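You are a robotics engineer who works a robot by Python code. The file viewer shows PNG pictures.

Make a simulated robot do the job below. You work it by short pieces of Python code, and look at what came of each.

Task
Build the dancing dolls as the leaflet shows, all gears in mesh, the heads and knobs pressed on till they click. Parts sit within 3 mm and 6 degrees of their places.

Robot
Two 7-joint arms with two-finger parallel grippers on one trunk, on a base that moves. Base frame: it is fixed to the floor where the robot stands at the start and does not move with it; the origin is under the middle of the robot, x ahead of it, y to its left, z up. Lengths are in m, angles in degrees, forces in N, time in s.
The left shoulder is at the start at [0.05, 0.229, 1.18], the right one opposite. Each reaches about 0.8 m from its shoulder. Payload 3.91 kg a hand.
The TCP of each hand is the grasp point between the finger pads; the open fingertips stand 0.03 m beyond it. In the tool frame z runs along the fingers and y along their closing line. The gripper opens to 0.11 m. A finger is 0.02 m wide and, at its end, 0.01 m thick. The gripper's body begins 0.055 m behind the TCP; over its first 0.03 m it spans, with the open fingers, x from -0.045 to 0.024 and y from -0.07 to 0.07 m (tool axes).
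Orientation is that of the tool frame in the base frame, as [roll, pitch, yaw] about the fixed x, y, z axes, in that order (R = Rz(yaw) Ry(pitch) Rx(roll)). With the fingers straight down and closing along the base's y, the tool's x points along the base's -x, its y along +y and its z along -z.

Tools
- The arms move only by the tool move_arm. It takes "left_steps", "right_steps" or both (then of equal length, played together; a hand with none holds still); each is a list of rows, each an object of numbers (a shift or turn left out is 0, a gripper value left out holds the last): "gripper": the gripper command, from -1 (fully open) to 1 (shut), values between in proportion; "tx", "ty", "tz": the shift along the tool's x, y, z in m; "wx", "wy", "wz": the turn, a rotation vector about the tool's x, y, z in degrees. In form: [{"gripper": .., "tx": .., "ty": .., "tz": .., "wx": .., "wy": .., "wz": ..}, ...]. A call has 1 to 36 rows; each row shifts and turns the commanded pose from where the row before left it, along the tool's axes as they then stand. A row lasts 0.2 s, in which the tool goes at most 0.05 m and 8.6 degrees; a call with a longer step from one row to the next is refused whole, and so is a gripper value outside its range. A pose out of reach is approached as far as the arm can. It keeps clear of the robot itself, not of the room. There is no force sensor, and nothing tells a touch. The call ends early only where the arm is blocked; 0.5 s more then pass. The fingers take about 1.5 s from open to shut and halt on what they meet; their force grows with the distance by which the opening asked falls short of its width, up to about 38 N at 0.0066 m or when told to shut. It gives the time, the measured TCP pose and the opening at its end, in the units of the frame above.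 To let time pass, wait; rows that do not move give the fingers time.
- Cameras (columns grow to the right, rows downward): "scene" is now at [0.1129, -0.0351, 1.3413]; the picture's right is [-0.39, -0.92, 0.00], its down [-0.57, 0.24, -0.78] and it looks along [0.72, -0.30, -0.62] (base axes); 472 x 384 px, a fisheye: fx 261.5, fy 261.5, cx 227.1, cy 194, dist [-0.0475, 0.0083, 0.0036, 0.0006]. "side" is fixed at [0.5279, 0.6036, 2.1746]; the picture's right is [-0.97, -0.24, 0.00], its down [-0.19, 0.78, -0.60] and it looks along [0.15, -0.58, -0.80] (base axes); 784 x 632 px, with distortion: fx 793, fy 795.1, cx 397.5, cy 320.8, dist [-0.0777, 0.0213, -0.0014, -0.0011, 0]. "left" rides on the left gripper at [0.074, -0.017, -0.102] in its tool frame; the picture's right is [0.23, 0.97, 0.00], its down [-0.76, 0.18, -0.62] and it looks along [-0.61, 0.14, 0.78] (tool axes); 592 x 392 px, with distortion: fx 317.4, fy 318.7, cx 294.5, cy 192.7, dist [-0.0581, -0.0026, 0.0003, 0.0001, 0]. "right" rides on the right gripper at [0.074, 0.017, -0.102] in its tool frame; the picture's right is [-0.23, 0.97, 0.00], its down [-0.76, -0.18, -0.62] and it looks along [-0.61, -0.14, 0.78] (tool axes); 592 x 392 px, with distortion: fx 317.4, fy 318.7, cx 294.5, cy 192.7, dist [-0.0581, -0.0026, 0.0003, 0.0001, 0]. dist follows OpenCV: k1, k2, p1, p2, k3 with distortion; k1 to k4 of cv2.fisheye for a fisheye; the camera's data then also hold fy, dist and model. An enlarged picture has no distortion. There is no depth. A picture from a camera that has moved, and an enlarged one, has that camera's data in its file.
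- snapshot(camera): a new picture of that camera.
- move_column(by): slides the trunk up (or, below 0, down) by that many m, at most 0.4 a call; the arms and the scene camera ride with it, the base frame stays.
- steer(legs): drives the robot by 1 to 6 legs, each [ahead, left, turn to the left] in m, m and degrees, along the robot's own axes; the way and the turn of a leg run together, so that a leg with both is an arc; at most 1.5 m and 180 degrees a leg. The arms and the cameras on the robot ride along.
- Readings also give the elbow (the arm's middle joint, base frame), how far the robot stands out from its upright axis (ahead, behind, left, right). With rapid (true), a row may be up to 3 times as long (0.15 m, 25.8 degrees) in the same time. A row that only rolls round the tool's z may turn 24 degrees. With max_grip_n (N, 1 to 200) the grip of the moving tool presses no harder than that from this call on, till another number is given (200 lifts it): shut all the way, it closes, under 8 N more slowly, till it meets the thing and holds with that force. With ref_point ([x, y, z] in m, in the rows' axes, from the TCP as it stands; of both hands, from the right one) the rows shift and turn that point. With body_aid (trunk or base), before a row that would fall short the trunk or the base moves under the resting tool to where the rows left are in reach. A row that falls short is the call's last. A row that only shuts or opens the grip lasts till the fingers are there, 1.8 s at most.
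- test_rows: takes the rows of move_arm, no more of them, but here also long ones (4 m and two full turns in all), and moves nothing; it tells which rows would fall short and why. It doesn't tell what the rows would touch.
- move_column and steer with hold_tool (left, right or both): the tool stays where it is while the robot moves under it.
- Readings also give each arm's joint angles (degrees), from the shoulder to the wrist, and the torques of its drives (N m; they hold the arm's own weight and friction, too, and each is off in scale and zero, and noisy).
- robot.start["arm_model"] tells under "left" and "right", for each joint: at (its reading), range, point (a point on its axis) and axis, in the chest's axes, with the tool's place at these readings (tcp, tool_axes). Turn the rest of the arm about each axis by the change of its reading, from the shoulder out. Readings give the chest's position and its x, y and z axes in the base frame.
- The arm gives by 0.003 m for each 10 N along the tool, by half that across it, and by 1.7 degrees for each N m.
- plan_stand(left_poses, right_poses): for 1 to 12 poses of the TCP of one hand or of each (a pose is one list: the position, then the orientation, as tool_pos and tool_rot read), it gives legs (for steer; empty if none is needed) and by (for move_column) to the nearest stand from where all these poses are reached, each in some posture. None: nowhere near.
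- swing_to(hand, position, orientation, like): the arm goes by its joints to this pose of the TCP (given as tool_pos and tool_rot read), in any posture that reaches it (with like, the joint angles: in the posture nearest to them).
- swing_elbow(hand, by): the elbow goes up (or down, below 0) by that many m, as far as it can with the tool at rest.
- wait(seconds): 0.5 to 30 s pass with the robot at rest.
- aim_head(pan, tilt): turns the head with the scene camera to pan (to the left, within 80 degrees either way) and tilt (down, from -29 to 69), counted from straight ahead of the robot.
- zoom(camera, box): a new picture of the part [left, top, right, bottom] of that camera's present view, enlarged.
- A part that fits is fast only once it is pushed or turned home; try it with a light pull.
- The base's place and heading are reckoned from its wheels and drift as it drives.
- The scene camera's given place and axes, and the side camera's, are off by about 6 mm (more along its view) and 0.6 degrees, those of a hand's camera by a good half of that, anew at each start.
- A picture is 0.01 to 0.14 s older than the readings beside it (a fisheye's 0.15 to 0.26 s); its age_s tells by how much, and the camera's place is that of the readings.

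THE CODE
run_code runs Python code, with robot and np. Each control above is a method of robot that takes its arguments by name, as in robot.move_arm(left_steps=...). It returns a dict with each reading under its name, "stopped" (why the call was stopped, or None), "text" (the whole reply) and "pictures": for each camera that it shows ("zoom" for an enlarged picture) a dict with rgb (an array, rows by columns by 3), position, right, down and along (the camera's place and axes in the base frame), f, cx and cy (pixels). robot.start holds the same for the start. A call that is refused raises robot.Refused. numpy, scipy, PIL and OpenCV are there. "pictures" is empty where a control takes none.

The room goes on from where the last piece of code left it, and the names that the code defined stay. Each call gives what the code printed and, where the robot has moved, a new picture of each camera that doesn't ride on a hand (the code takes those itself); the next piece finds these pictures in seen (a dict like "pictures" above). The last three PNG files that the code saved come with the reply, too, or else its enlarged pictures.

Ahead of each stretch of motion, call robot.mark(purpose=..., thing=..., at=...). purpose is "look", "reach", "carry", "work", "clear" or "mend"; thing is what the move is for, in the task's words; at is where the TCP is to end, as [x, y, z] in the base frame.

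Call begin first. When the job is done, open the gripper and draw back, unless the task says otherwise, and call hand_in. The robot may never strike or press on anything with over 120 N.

Request:
begin()

```text
The code runs in /workdir/runs/start0.
time: 0.0
left_tool_pos: [0.3527, -0.0135, 1.1889]
left_tool_rot: [-180.0, 0.0, -180.0]
left_gripper_width: 0.1102
left_joint angles: [109.9, 11.6, -74.7, 96.5, -67.5, 105.9, -89.2]
left_joint torques: [13.07, 1.32, 5.65, -2.1, -0.01, 0.08, -0.26]
left_elbow: [0.3407, 0.2719, 1.2876]
right_tool_pos: [0.3086, -0.3675, 1.0859]
right_tool_rot: [179.9, -0.1, 179.9]
right_gripper_width: 0.1099
right_joint angles: [10.5, 102.5, 3.5, 126.8, 108.3, -93.8, 36.6]
right_joint torques: [3.96, 8.95, 5.72, -2.49, 0.02, 0.15, -0.07]
right_elbow: [0.0582, -0.5289, 1.2527]
trunk travel left (down, up): [-0.4, 0.103]
robot x, y, heading: [0.0028, 0.0041, 0.3]
stands out: [0.409, 0.295, 0.33, 0.601]
chest position: [0.001, 0.0004, 1.1795]
chest axes: [[1.0, 0.0, 0.0], [0.0, 1.0, 0.0], [0.0, 0.0, 1.0]]
head pan, tilt: [-22.8, 38.4]
at 0 s; pictures: scene, side
```

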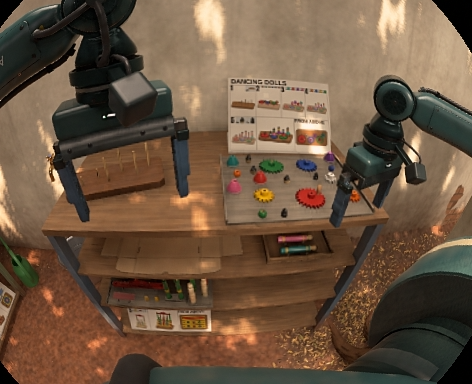

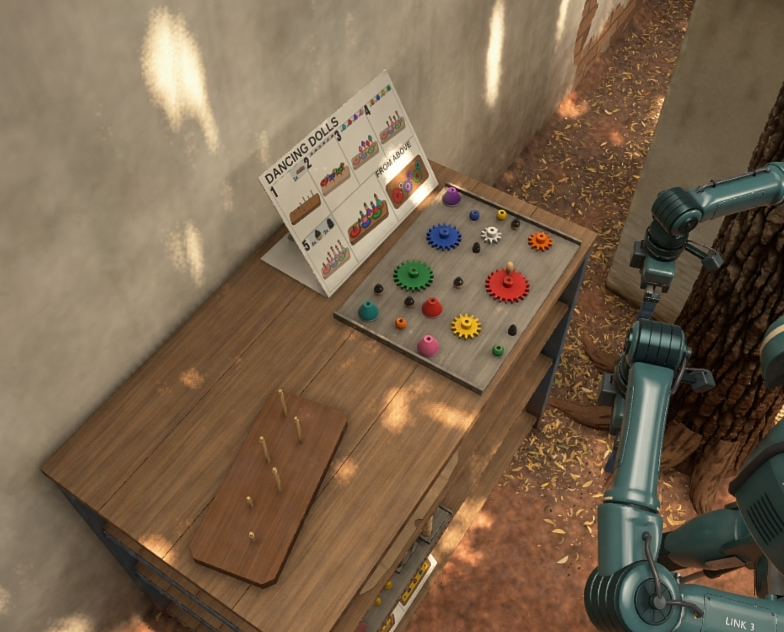

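```python
import json
print(robot.start.keys())
print(robot.start['arm_model'])
print(robot.start.get('text'))
from PIL import Image
def sv(p,name): Image.fromarray(np.asarray(p['rgb']).astype(np.uint8)).save(name)
r=robot.zoom(camera='scene',box=[220,72,340,162]); print(r['text']); sv(r['pictures']['zoom'],'a.png')
r=robot.zoom(camera='side',box=[250,60,450,300]); sv(r['pictures']['zoom'],'b.png')
r=robot.zoom(camera='side',box=[330,170,590,400]); sv(r['pictures']['zoom'],'c.png')
print({k:(v if k!='rgb' else v.shape) for k,v in r['pictures']['zoom'].items()})
```

```text
dict_keys(['stopped', 'text', 'time', 'left_tool_pos', 'left_tool_rot', 'left_gripper_width', 'left_joint angles', 'left_joint torques', 'left_elbow', 'right_tool_pos', 'right_tool_rot', 'right_gripper_width', 'right_joint angles', 'right_joint torques', 'right_elbow', 'trunk travel left (down, up)', 'robot x, y, heading', 'stands out', 'chest position', 'chest axes', 'head pan, tilt', 'pictures', 'arm_model'])
{'left': {'at': [109.94, 11.6, -74.71, 96.49, -67.53, 105.92, -89.24], 'range': [[-66.0, 170.0], [-23.0, 147.0], [-147.0, 147.0], [2.0, 144.0], [-164.0, 164.0], [-115.0, 115.0], [-172.0, 172.0]], 'point': [[0.05, 0.1646, 0.0], [0.05, 0.229, 0.0], [0.1356, 0.2477, 0.0311], [0.3373, 0.2724, 0.1098], [0.3546, 0.182, 0.1435], [0.3521, -0.0142, 0.1994], [0.3521, -0.0142, 0.1444]], 'axis': [[0.0, -1.0, 0.0], [-0.341, 0.0, 0.9401], [-0.9209, -0.2011, -0.334], [0.3788, -0.2583, -0.8887], [0.0123, 0.9616, -0.2743], [0.9999, -0.0128, -0.0002], [0.0002, -0.0001, 1.0]], 'slides': [False, False, False, False, False, False, False], 'tcp': [0.3521, -0.0142, 0.0094], 'tool_axes': [[-1.0, -0.0004, 0.0002], [-0.0004, 1.0, 0.0001], [-0.0002, 0.0001, -1.0]]}, 'right': {'at': [10.51, 102.48, 3.49, 126.76, 108.35, -93.76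, 36.59], 'range': [[-66.0, 170.0], [-23.0, 147.0], [-147.0, 147.0], [2.0, 144.0], [-164.0, 164.0], [-115.0, 115.0], [-172.0, 172.0]], 'point': [[0.05, -0.1646, 0.0], [0.05, -0.229, 0.0], [0.0463, -0.3198, 0.0198], [0.0572, -0.5314, 0.0707], [0.1451, -0.4898, 0.0833], [0.3085, -0.3685, 0.0966], [0.3085, -0.3685, 0.0416]], 'axis': [[0.0, -1.0, 0.0], [-0.9832, 0.0, -0.1824], [-0.0394, -0.9764, 0.2125], [-0.2377, 0.2157, 0.9471], [0.8012, 0.5948, 0.0656], [0.5961, -0.8029, 0.0001], [0.0, -0.0001, -1.0]], 'slides': [False, False, False, False, False, False, False], 'tcp': [0.3085, -0.3685, -0.0934], 'tool_axes': [[-1.0, -0.0001, 0.0], [-0.0001, 1.0, -0.0001], [0.0, -0.0001, -1.0]]}}
time: 0.0
left_tool_pos: [0.3527, -0.0135, 1.1889]
left_tool_rot: [-180.0, 0.0, -180.0]
left_gripper_width: 0.1102
left_joint angles: [109.9, 11.6, -74.7, 96.5, -67.5, 105.9, -89.2]
left_joint torques: [13.07, 1.32, 5.65, -2.1, -0.01, 0.08, -0.26]
left_elbow: [0.3407, 0.2719, 1.2876]
right_tool_pos: [0.3086, -0.3675, 1.0859]
right_tool_rot: [179.9, -0.1, 179.9]
right_gripper_width: 0.1099
right_joint angles: [10.5, 102.5, 3.5, 126.8, 108.3, -93.8, 36.6]
right_joint torques: [3.96, 8.95, 5.72, -2.49, 0.02, 0.15, -0.07]
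right_elbow: [0.0582, -0.5289, 1.2527]
trunk travel left (down, up): [-0.4, 0.103]
robot x, y, heading: [0.0028, 0.0041, 0.3]
stands out: [0.409, 0.295, 0.33, 0.601]
chest position: [0.001, 0.0004, 1.1795]
chest axes: [[1.0, 0.0, 0.0], [0.0, 1.0, 0.0], [0.0, 0.0, 1.0]]
head pan, tilt: [-22.8, 38.4]
3.32 times; it has an f, cx and cy of its own
{'position': array([0.5279, 0.6036, 2.1746]), 'right': array([-0.97 , -0.243,  0.   ]), 'down': array([-0.1942,  0.7752, -0.6011]), 'along': array([ 0.1461, -0.5831, -0.7992]), 'f': 2184.1, 'cx': 217.9, 'cy': 417.0, 'age_s': 0.082, 'rgb': (636, 784, 3)}
at 0 s; pictures: a.png, b.png, c.png
```

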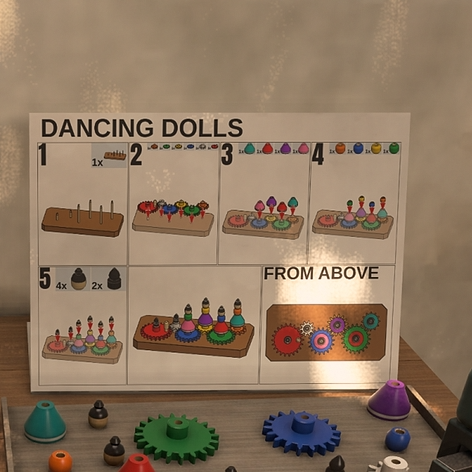

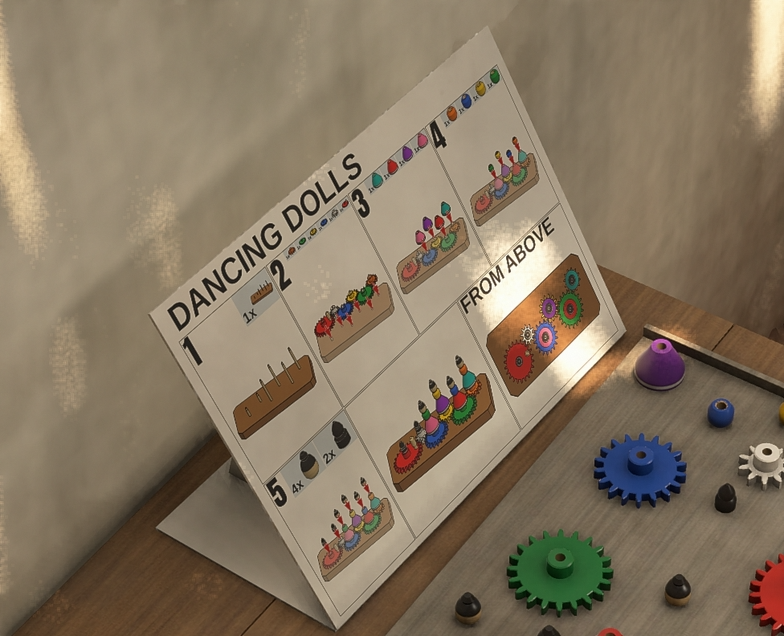

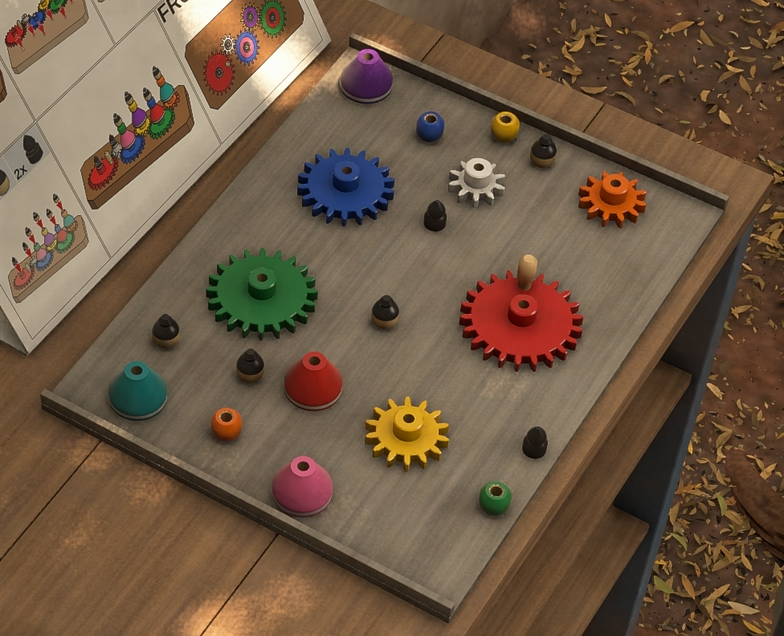

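```python
def z(cam,box,name,scale=1):
    r=robot.zoom(camera=cam,box=box); p=r['pictures']['zoom']
    im=Image.fromarray(np.asarray(p['rgb']).astype(np.uint8))
    if scale!=1: im=im.resize((int(im.width*scale),int(im.height*scale)),Image.LANCZOS)
    im.save(name); print(r['text']); return p
p=z('scene',[226,84,286,124],'a.png',2.5)
p=z('scene',[272,84,332,124],'b.png',2.5)
p=z('scene',[250,116,330,156],'c.png',2.5)
```

```text
6.73 times; it has an f, cx and cy of its own
6.37 times; it has an f, cx and cy of its own
5.22 times; it has an f, cx and cy of its own
at 0 s; pictures: a.png, b.png, c.png
```

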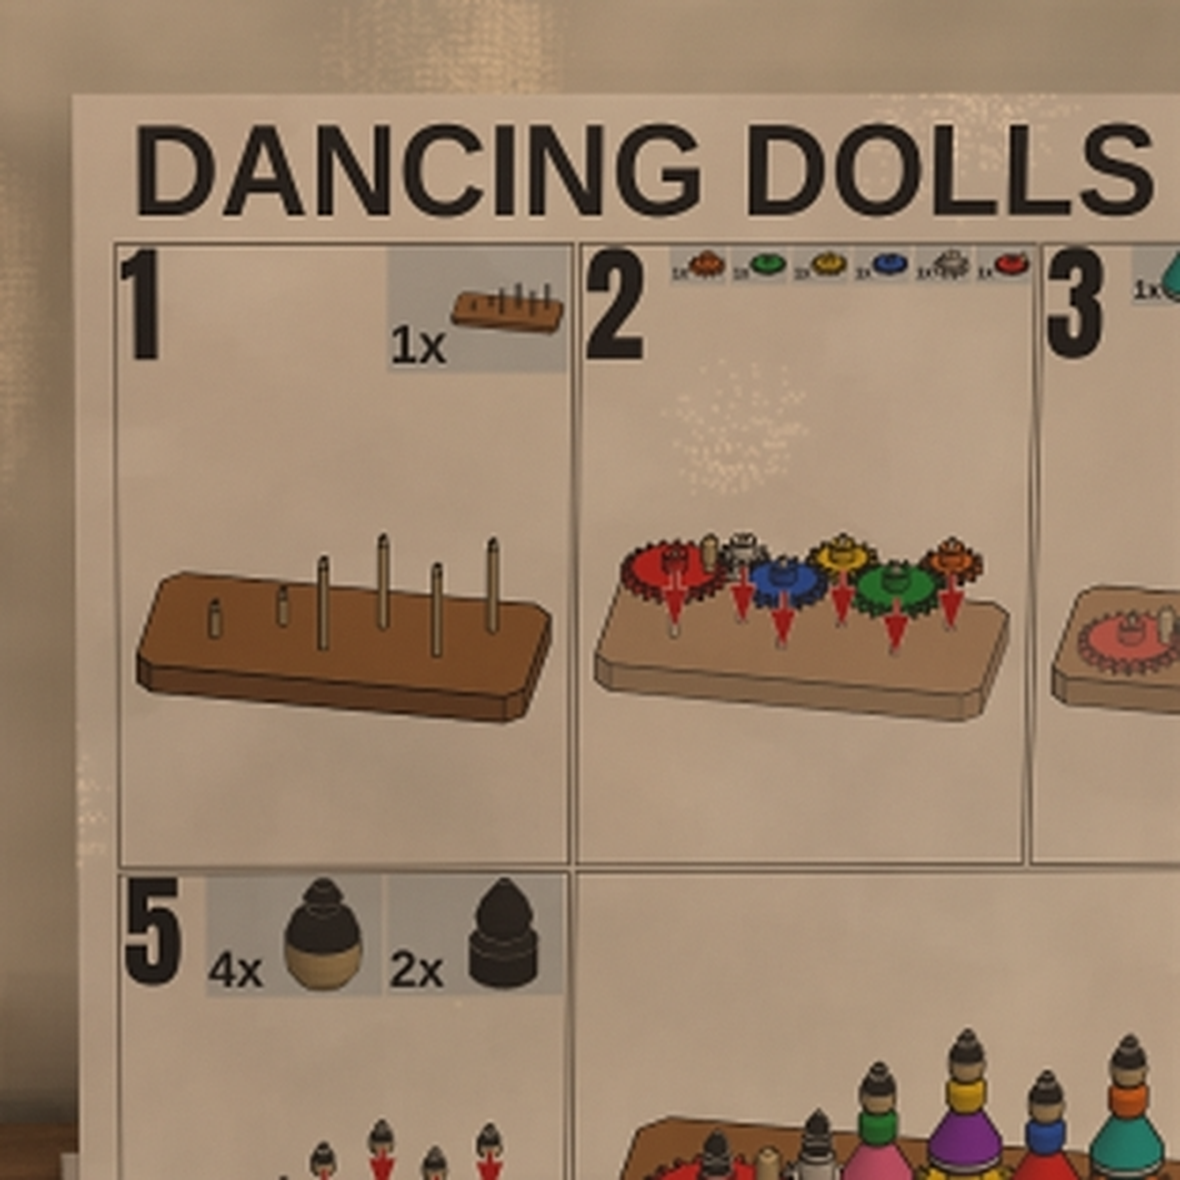

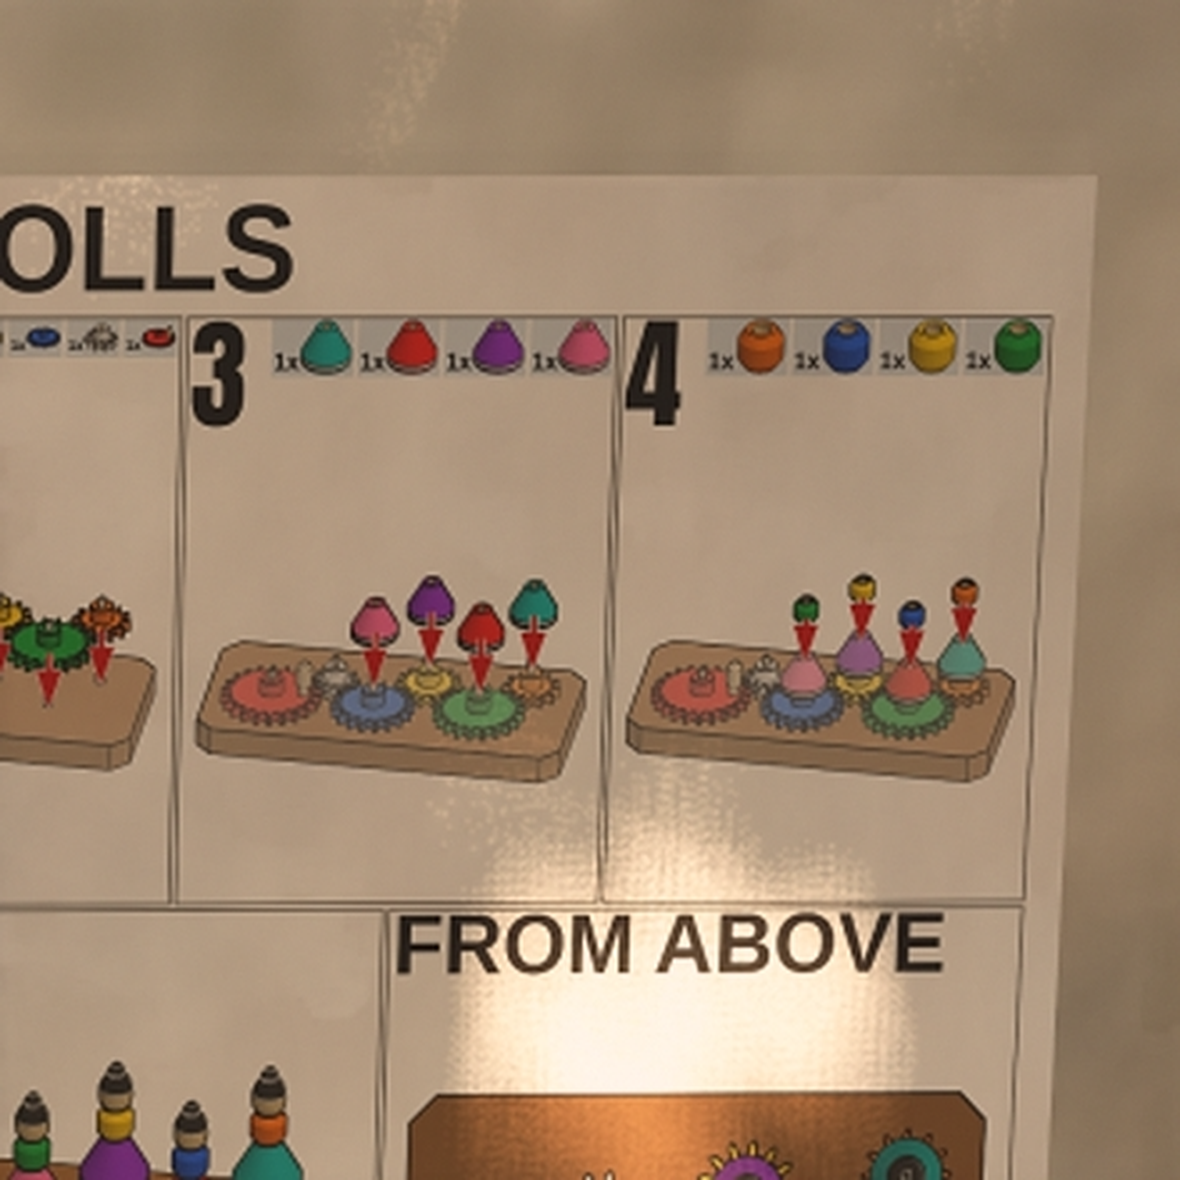

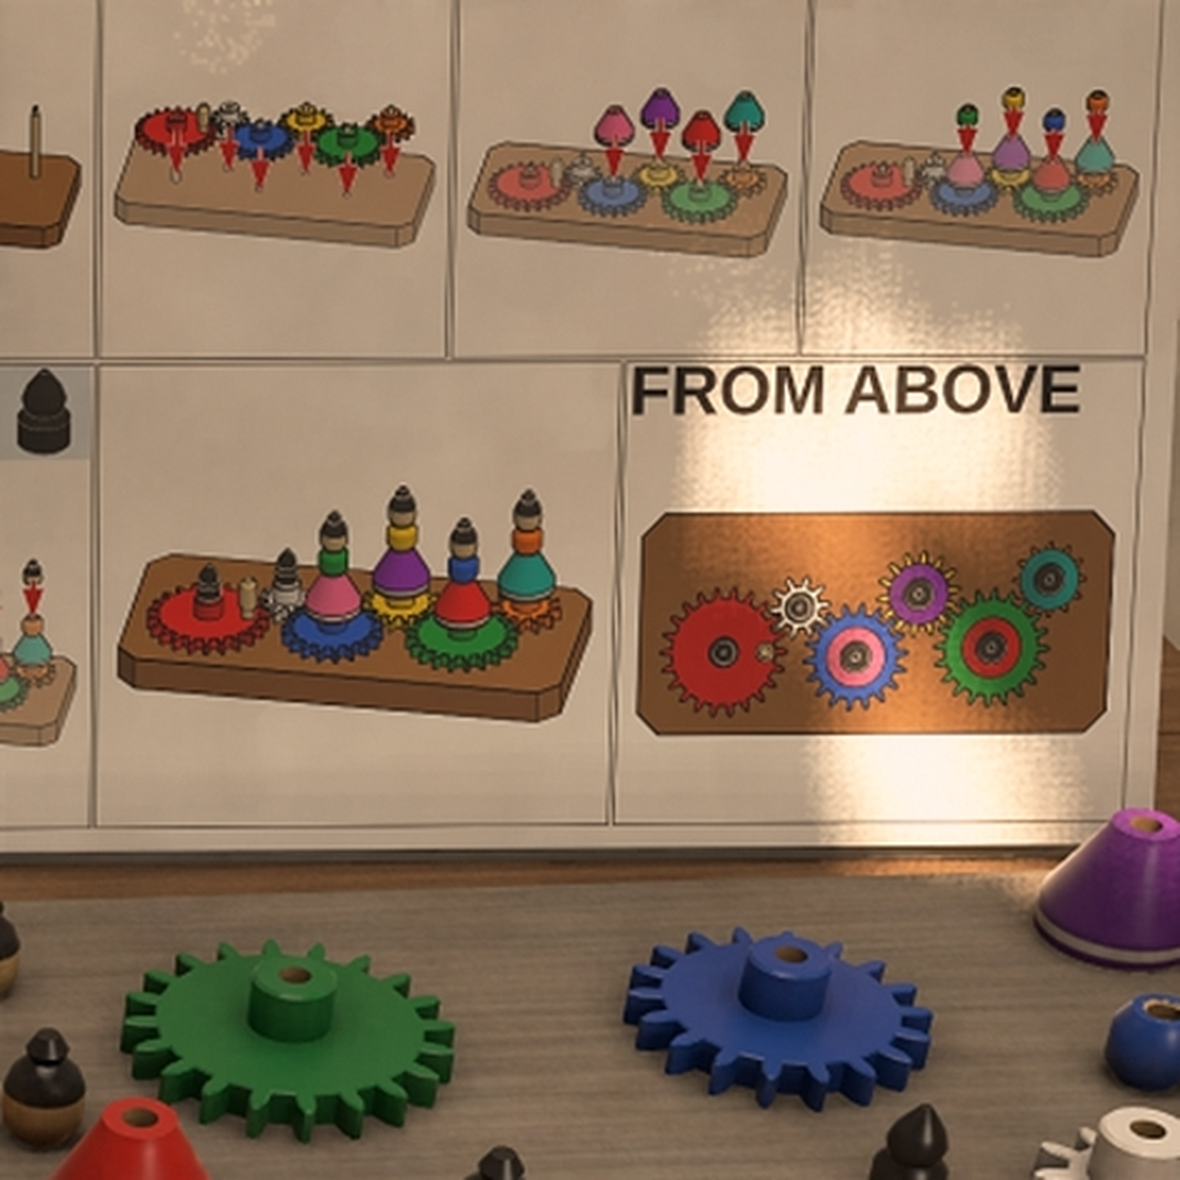

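```python
p=z('side',[335,140,440,250],'a.png',1.5)
p=z('side',[315,75,420,195],'b.png',1.5)
p=z('side',[180,375,370,600],'c.png',1.5)
```

```text
5.77 times; it has an f, cx and cy of its own
5.25 times; it has an f, cx and cy of its own
2.78 times; it has an f, cx and cy of its own
at 0 s; pictures: a.png, b.png, c.png
```

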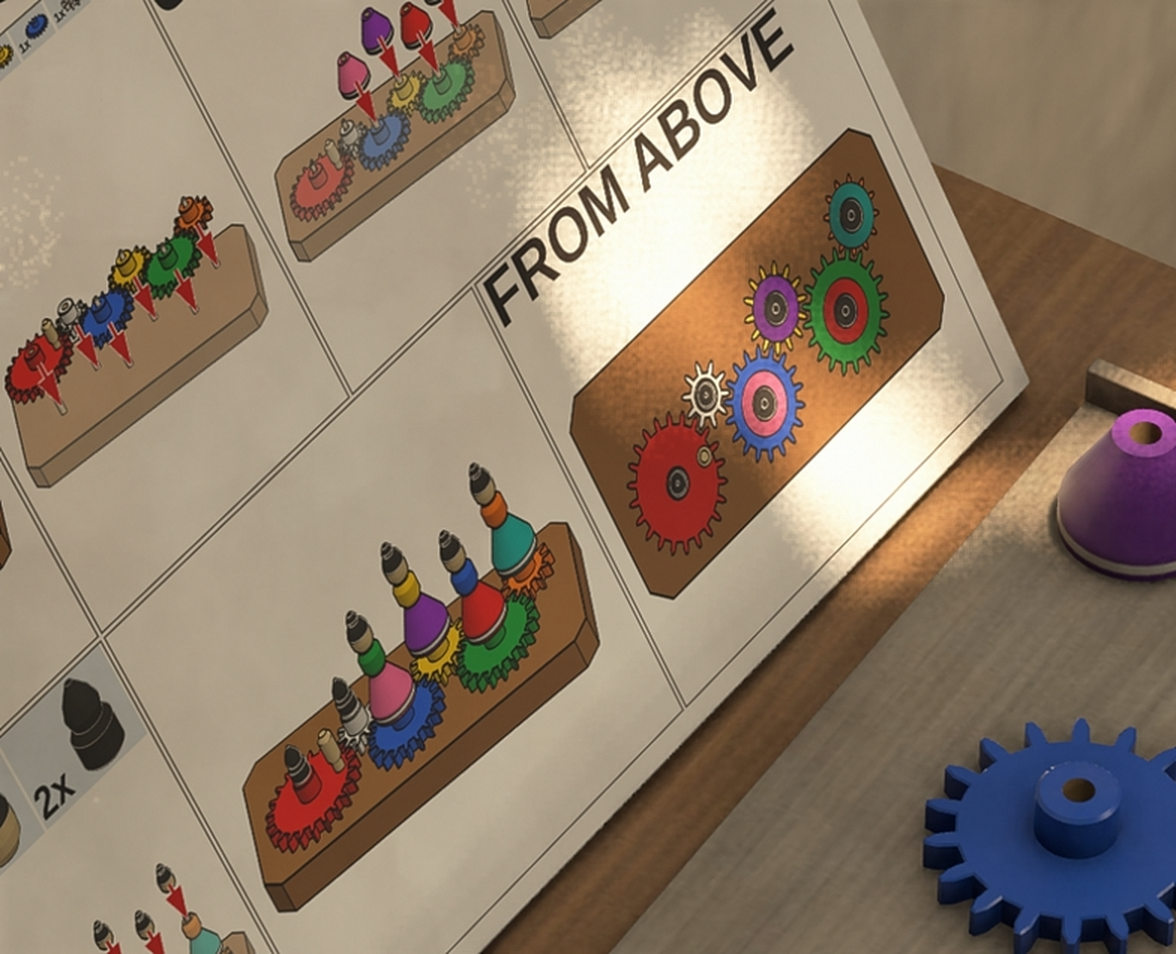

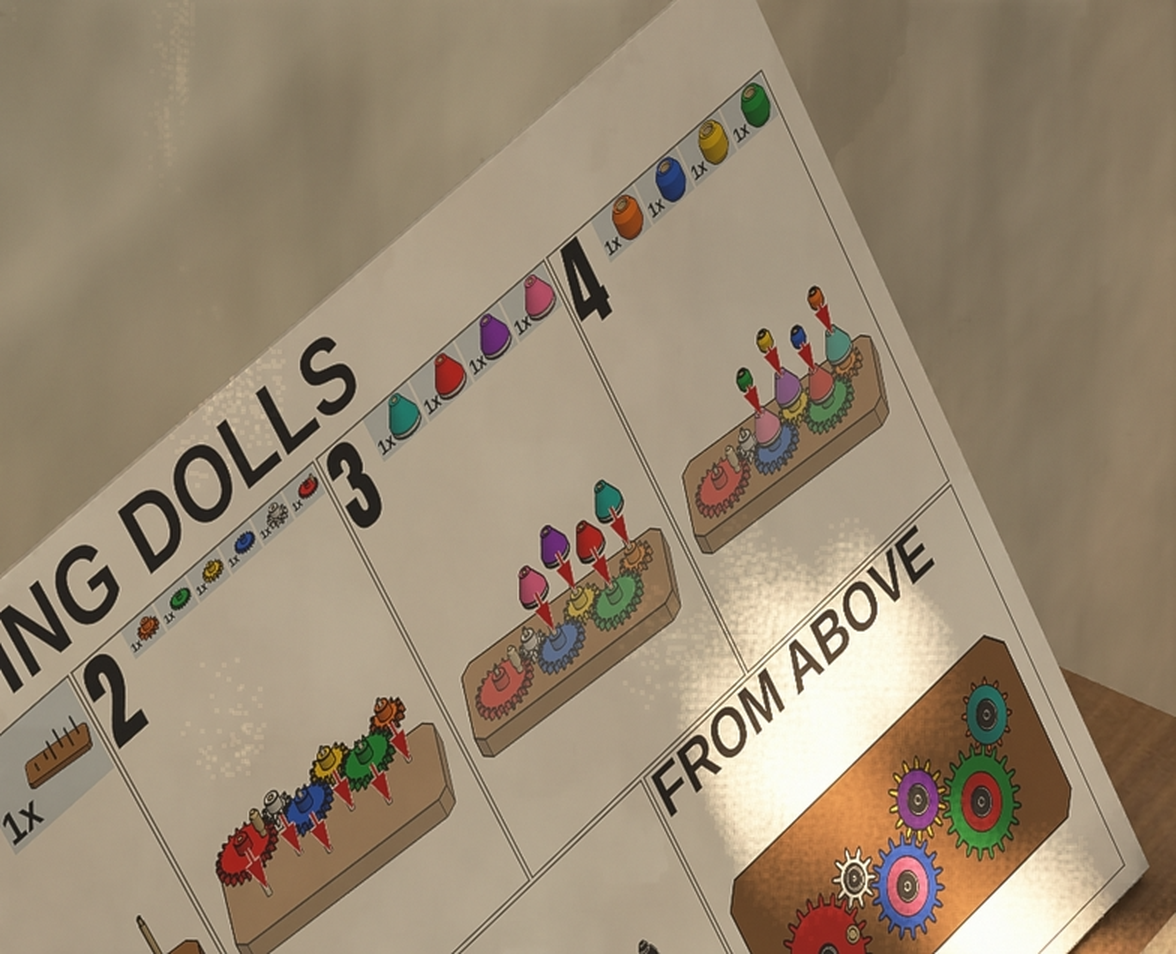

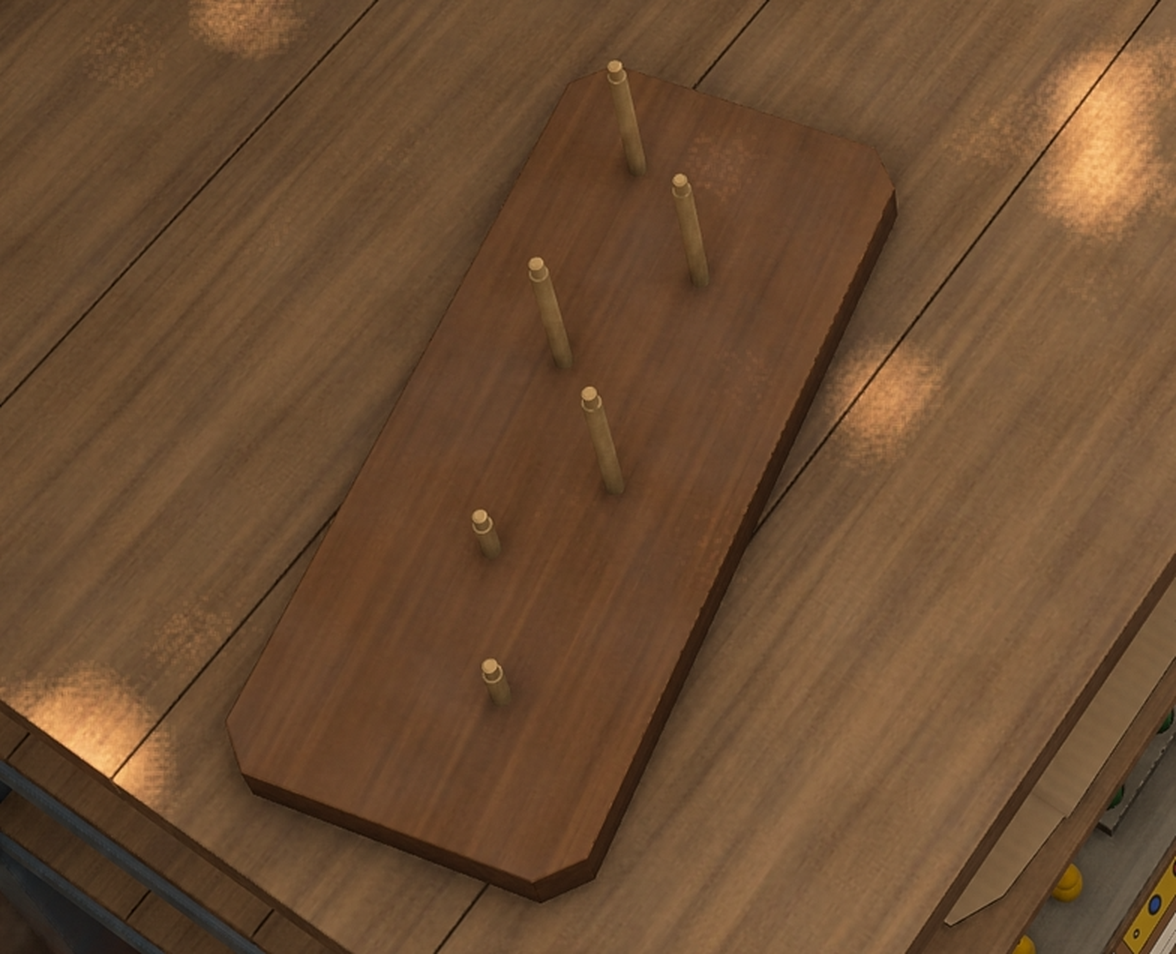

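```python
P={}
P['sc_board']=z('scene',[70,130,180,210],'a.png',2.5)
P['sc_tray1']=z('scene',[218,148,298,228],'b.png',2.5)
P['sc_tray2']=z('scene',[285,145,375,225],'c.png',2.5)
for k,p in P.items(): print(k,{a:(v if a!='rgb' else v.shape) for a,v in p.items()})
print({k:{a:(v if a!='rgb' else v.shape) for a,v in p.items()} for k,p in robot.start['pictures'].items()})
```

```text
3.35 times; it has an f, cx and cy of its own
5.67 times; it has an f, cx and cy of its own
4.18 times; it has an f, cx and cy of its own
sc_board {'position': array([ 0.1129, -0.0351,  1.3413]), 'right': array([-0.387 , -0.9221,  0.    ]), 'down': array([-0.5724,  0.2402, -0.784 ]), 'along': array([ 0.7229, -0.3034, -0.6208]), 'f': 877.0, 'cx': 631.8, 'cy': 333.0, 'age_s': 0.215, 'rgb': (472, 472, 3)}
sc_tray1 {'position': array([ 0.1129, -0.0351,  1.3413]), 'right': array([-0.387 , -0.9221,  0.    ]), 'down': array([-0.5724,  0.2402, -0.784 ]), 'along': array([ 0.7229, -0.3034, -0.6208]), 'f': 1484.0, 'cx': 52.2, 'cy': 272.1, 'age_s': 0.215, 'rgb': (472, 472, 3)}
sc_tray2 {'position': array([ 0.1129, -0.0351,  1.3413]), 'right': array([-0.387 , -0.9221,  0.    ]), 'down': array([-0.5724,  0.2402, -0.784 ]), 'along': array([ 0.7229, -0.3034, -0.6208]), 'f': 1093.9, 'cx': -247.2, 'cy': 280.0, 'age_s': 0.215, 'rgb': (472, 472, 3)}
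{'scene': {'position': array([ 0.1129, -0.0351,  1.3413]), 'right': array([-0.387 , -0.9221,  0.    ]), 'down': array([-0.5724,  0.2402, -0.784 ]), 'along': array([ 0.7229, -0.3034, -0.6208]), 'f': 261.5, 'cx': 227.1, 'cy': 194.0, 'fy': 261.5, 'dist': array([-0.0475,  0.0083,  0.0036,  0.0006]), 'model': 'fisheye', 'age_s': 0.215, 'rgb': (384, 472, 3)}, 'right': {'position': array([ 0.2352, -0.3521,  1.1886]), 'right': array([ 2.266e-01,  9.740e-01, -3.000e-04]), 'down': array([ 0.7617, -0.177 ,  0.6233]), 'along': array([ 0.607 , -0.1415, -0.782 ]), 'f': 317.4, 'cx': 294.5, 'cy': 192.7, 'fy': 318.7, 'dist': array([-0.0581, -0.0026,  0.0003,  0.0001,  0.    ]), 'model': 'radial', 'age_s': 0.085, 'rgb': (392, 592, 3)}, 'left': {'position': array([ 0.2788, -0.0339,  1.2904]), 'right': array([-2.273e-01,  9.738e-01, -8.000e-04]), 'down': array([0.7629, 0.1786, 0.6213]), 'along': array([ 0.6051,  0.1407, -0.7836]), 'f': 317.4, 'cx': 294.5, 'cy': 192.7, 'fy': 318.7, 'dist': array([-0.0581, -0.0026,  0.0003,  0.0001,  0.    ]), 'model': 'radial', 'age_s': 0.074, 'rgb': (392, 592, 3)}, 'side': {'position': array([0.5279, 0.6036, 2.1746]), 'right': array([-0.97 , -0.243,  0.   ]), 'down': array([-0.1942,  0.7752, -0.6011]), 'along': array([ 0.1461, -0.5831, -0.7992]), 'f': 793.0, 'cx': 397.5, 'cy': 320.8, 'fy': 795.1, 'dist': array([-0.0777,  0.0213, -0.0014, -0.0011,  0.    ]), 'model': 'radial', 'age_s': 0.082, 'rgb': (632, 784, 3)}}
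at 0 s; pictures: a.png, b.png, c.png
```

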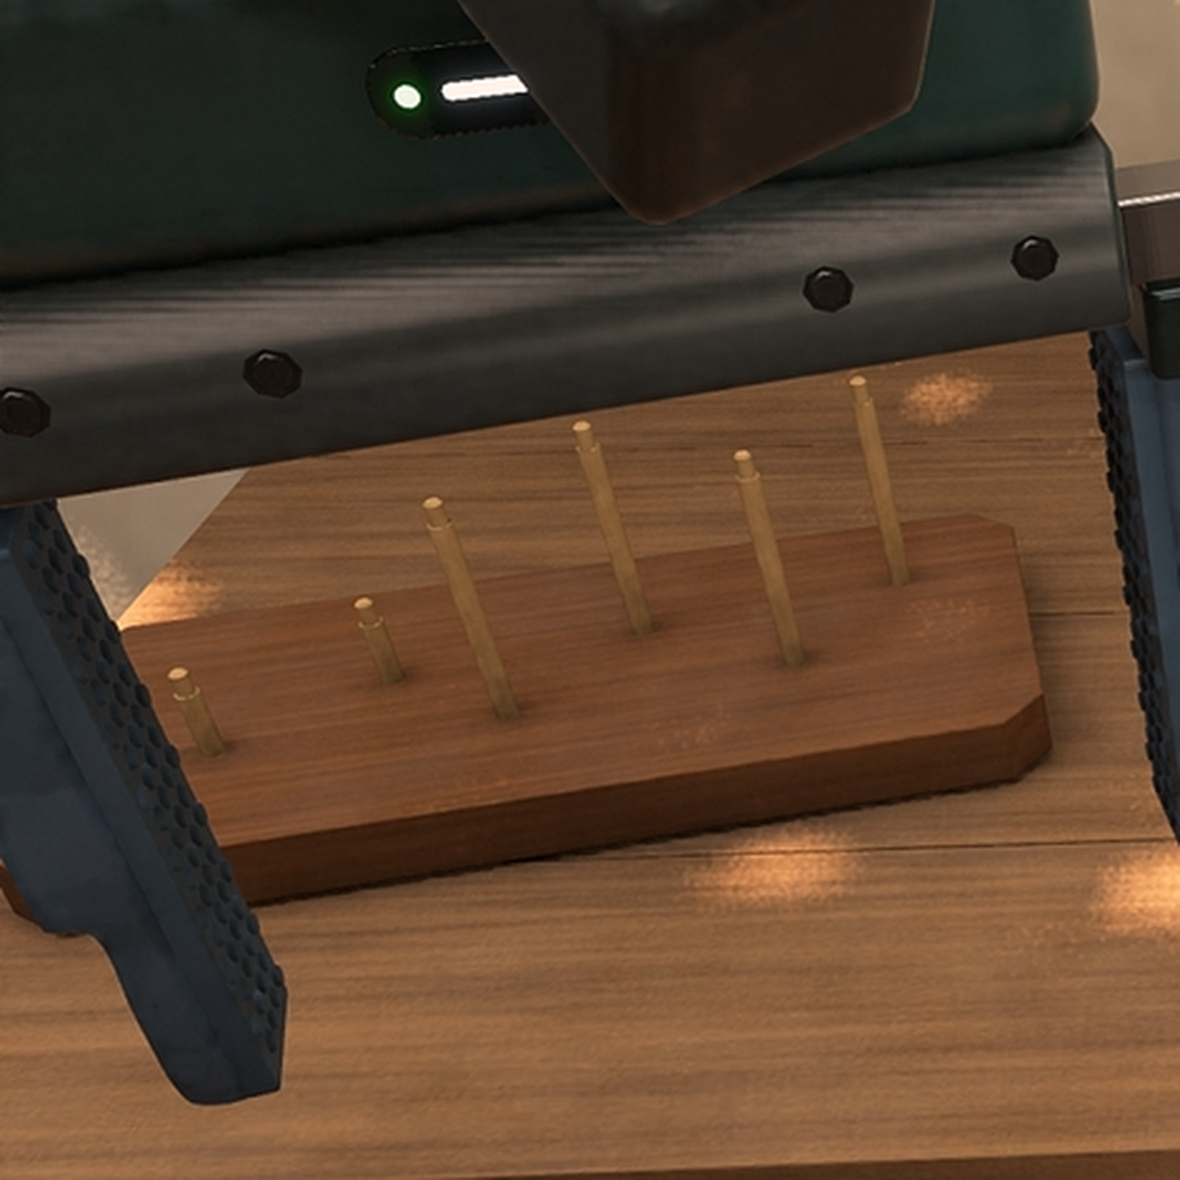

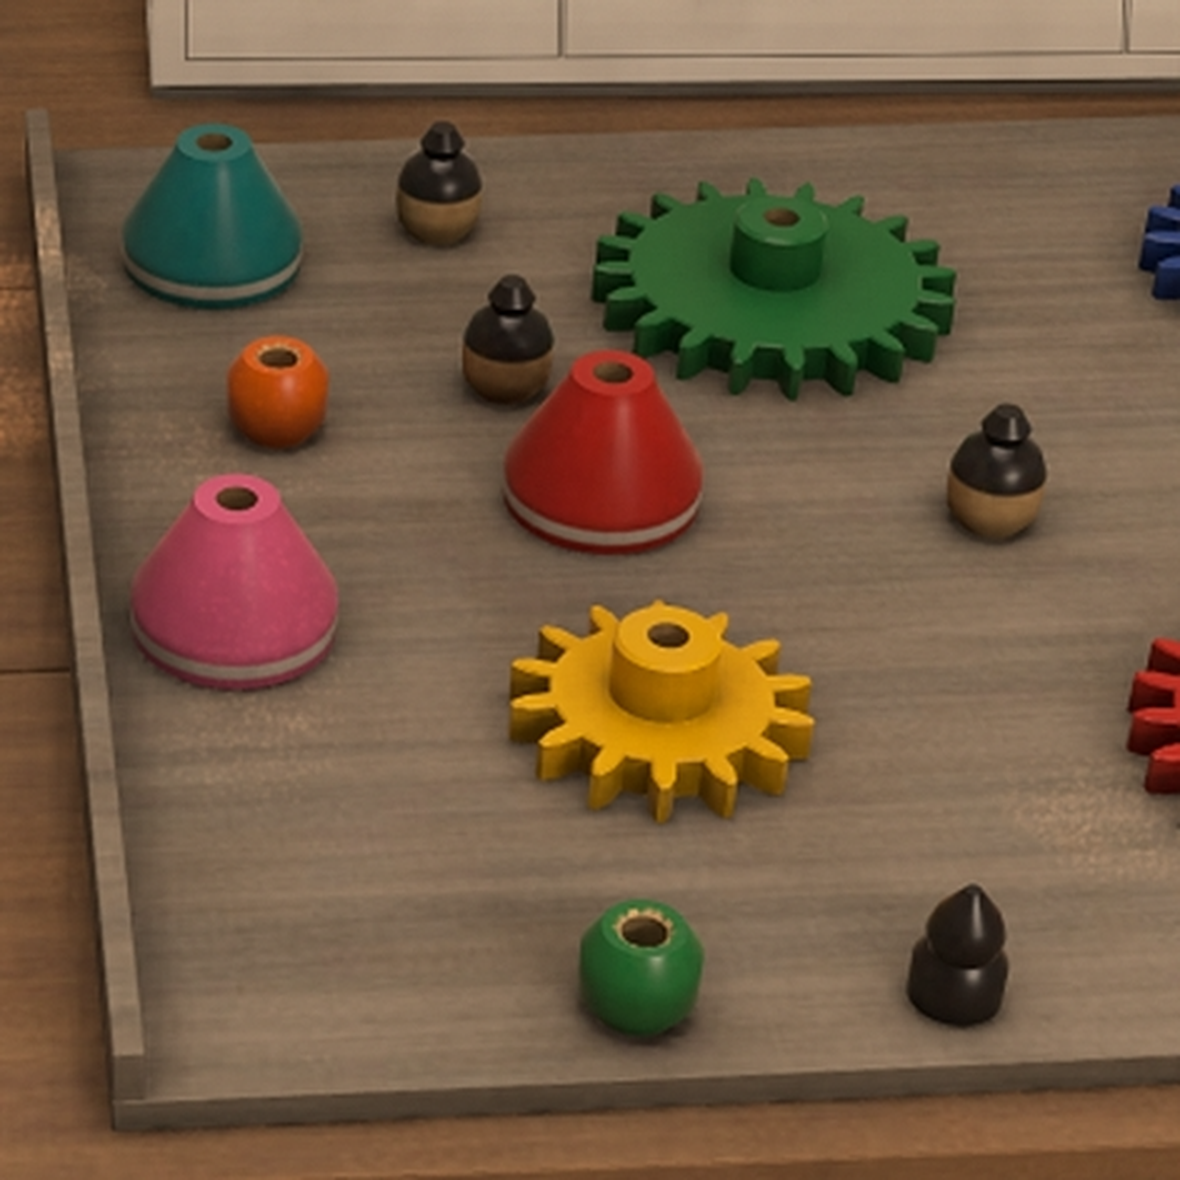

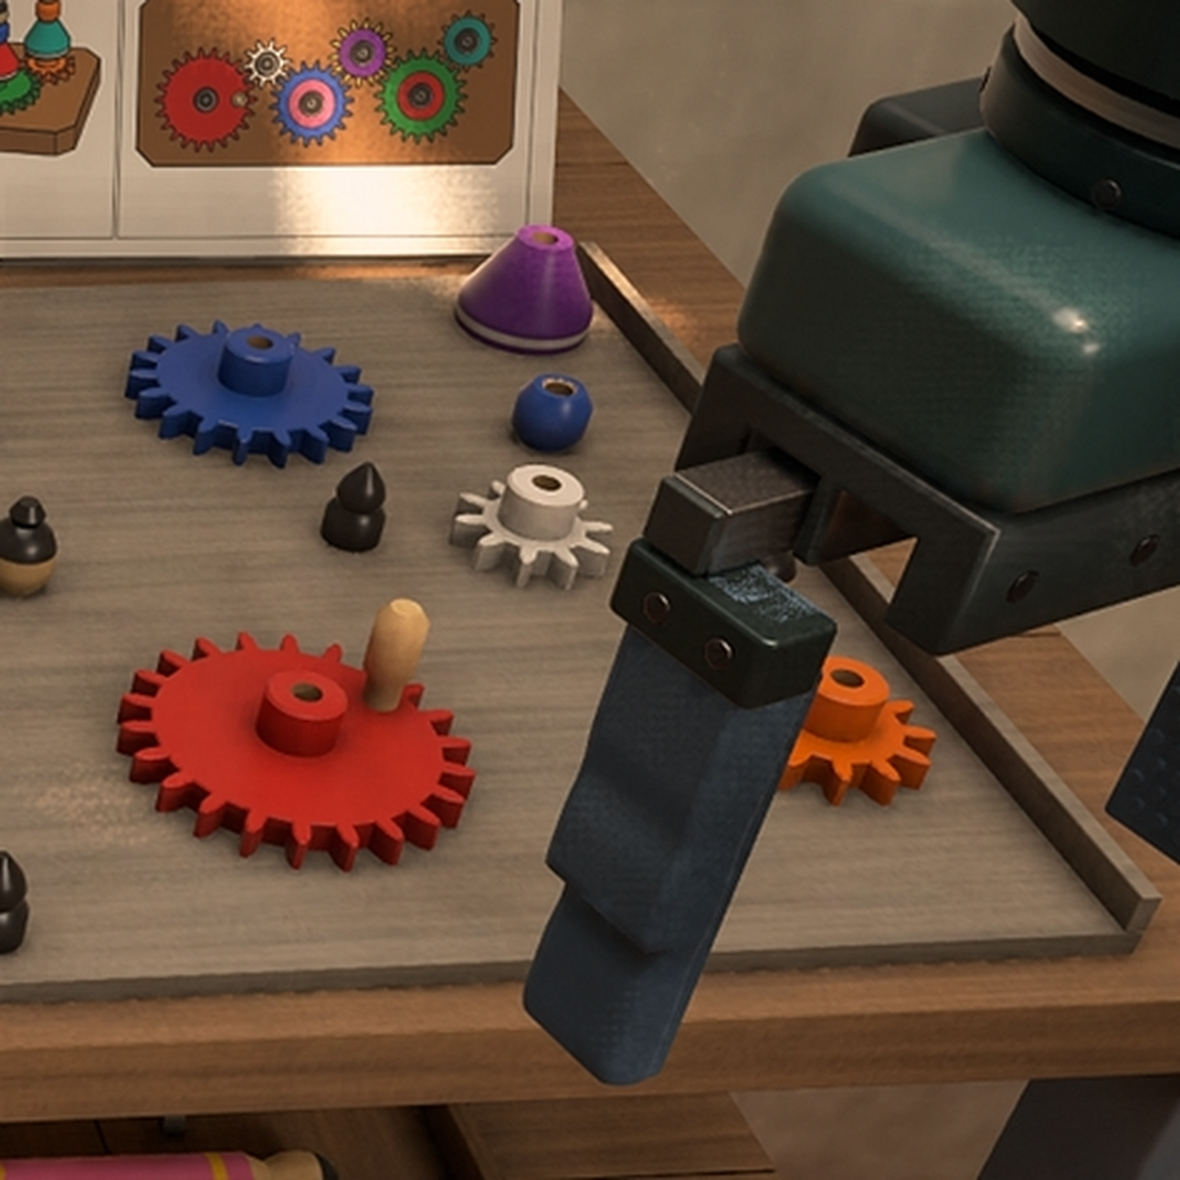

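```python
def snap(cam,name=None,scale=2):
    r=robot.snapshot(camera=cam); p=r['pictures'][cam]
    if name:
        im=Image.fromarray(np.asarray(p['rgb']).astype(np.uint8))
        im.resize((int(im.width*scale),int(im.height*scale)),Image.LANCZOS).save(name)
    return p
P['L0']=snap('left','a.png'); P['R0']=snap('right','b.png')
P['si_tray']=z('side',[330,170,590,400],'c.png',1.5)
P['si_board']=robot.zoom(camera='side',box=[180,375,370,600])['pictures']['zoom']
```

```text
2.75 times; it has an f, cx and cy of its own
at 0 s; pictures: a.png, b.png, c.png
```

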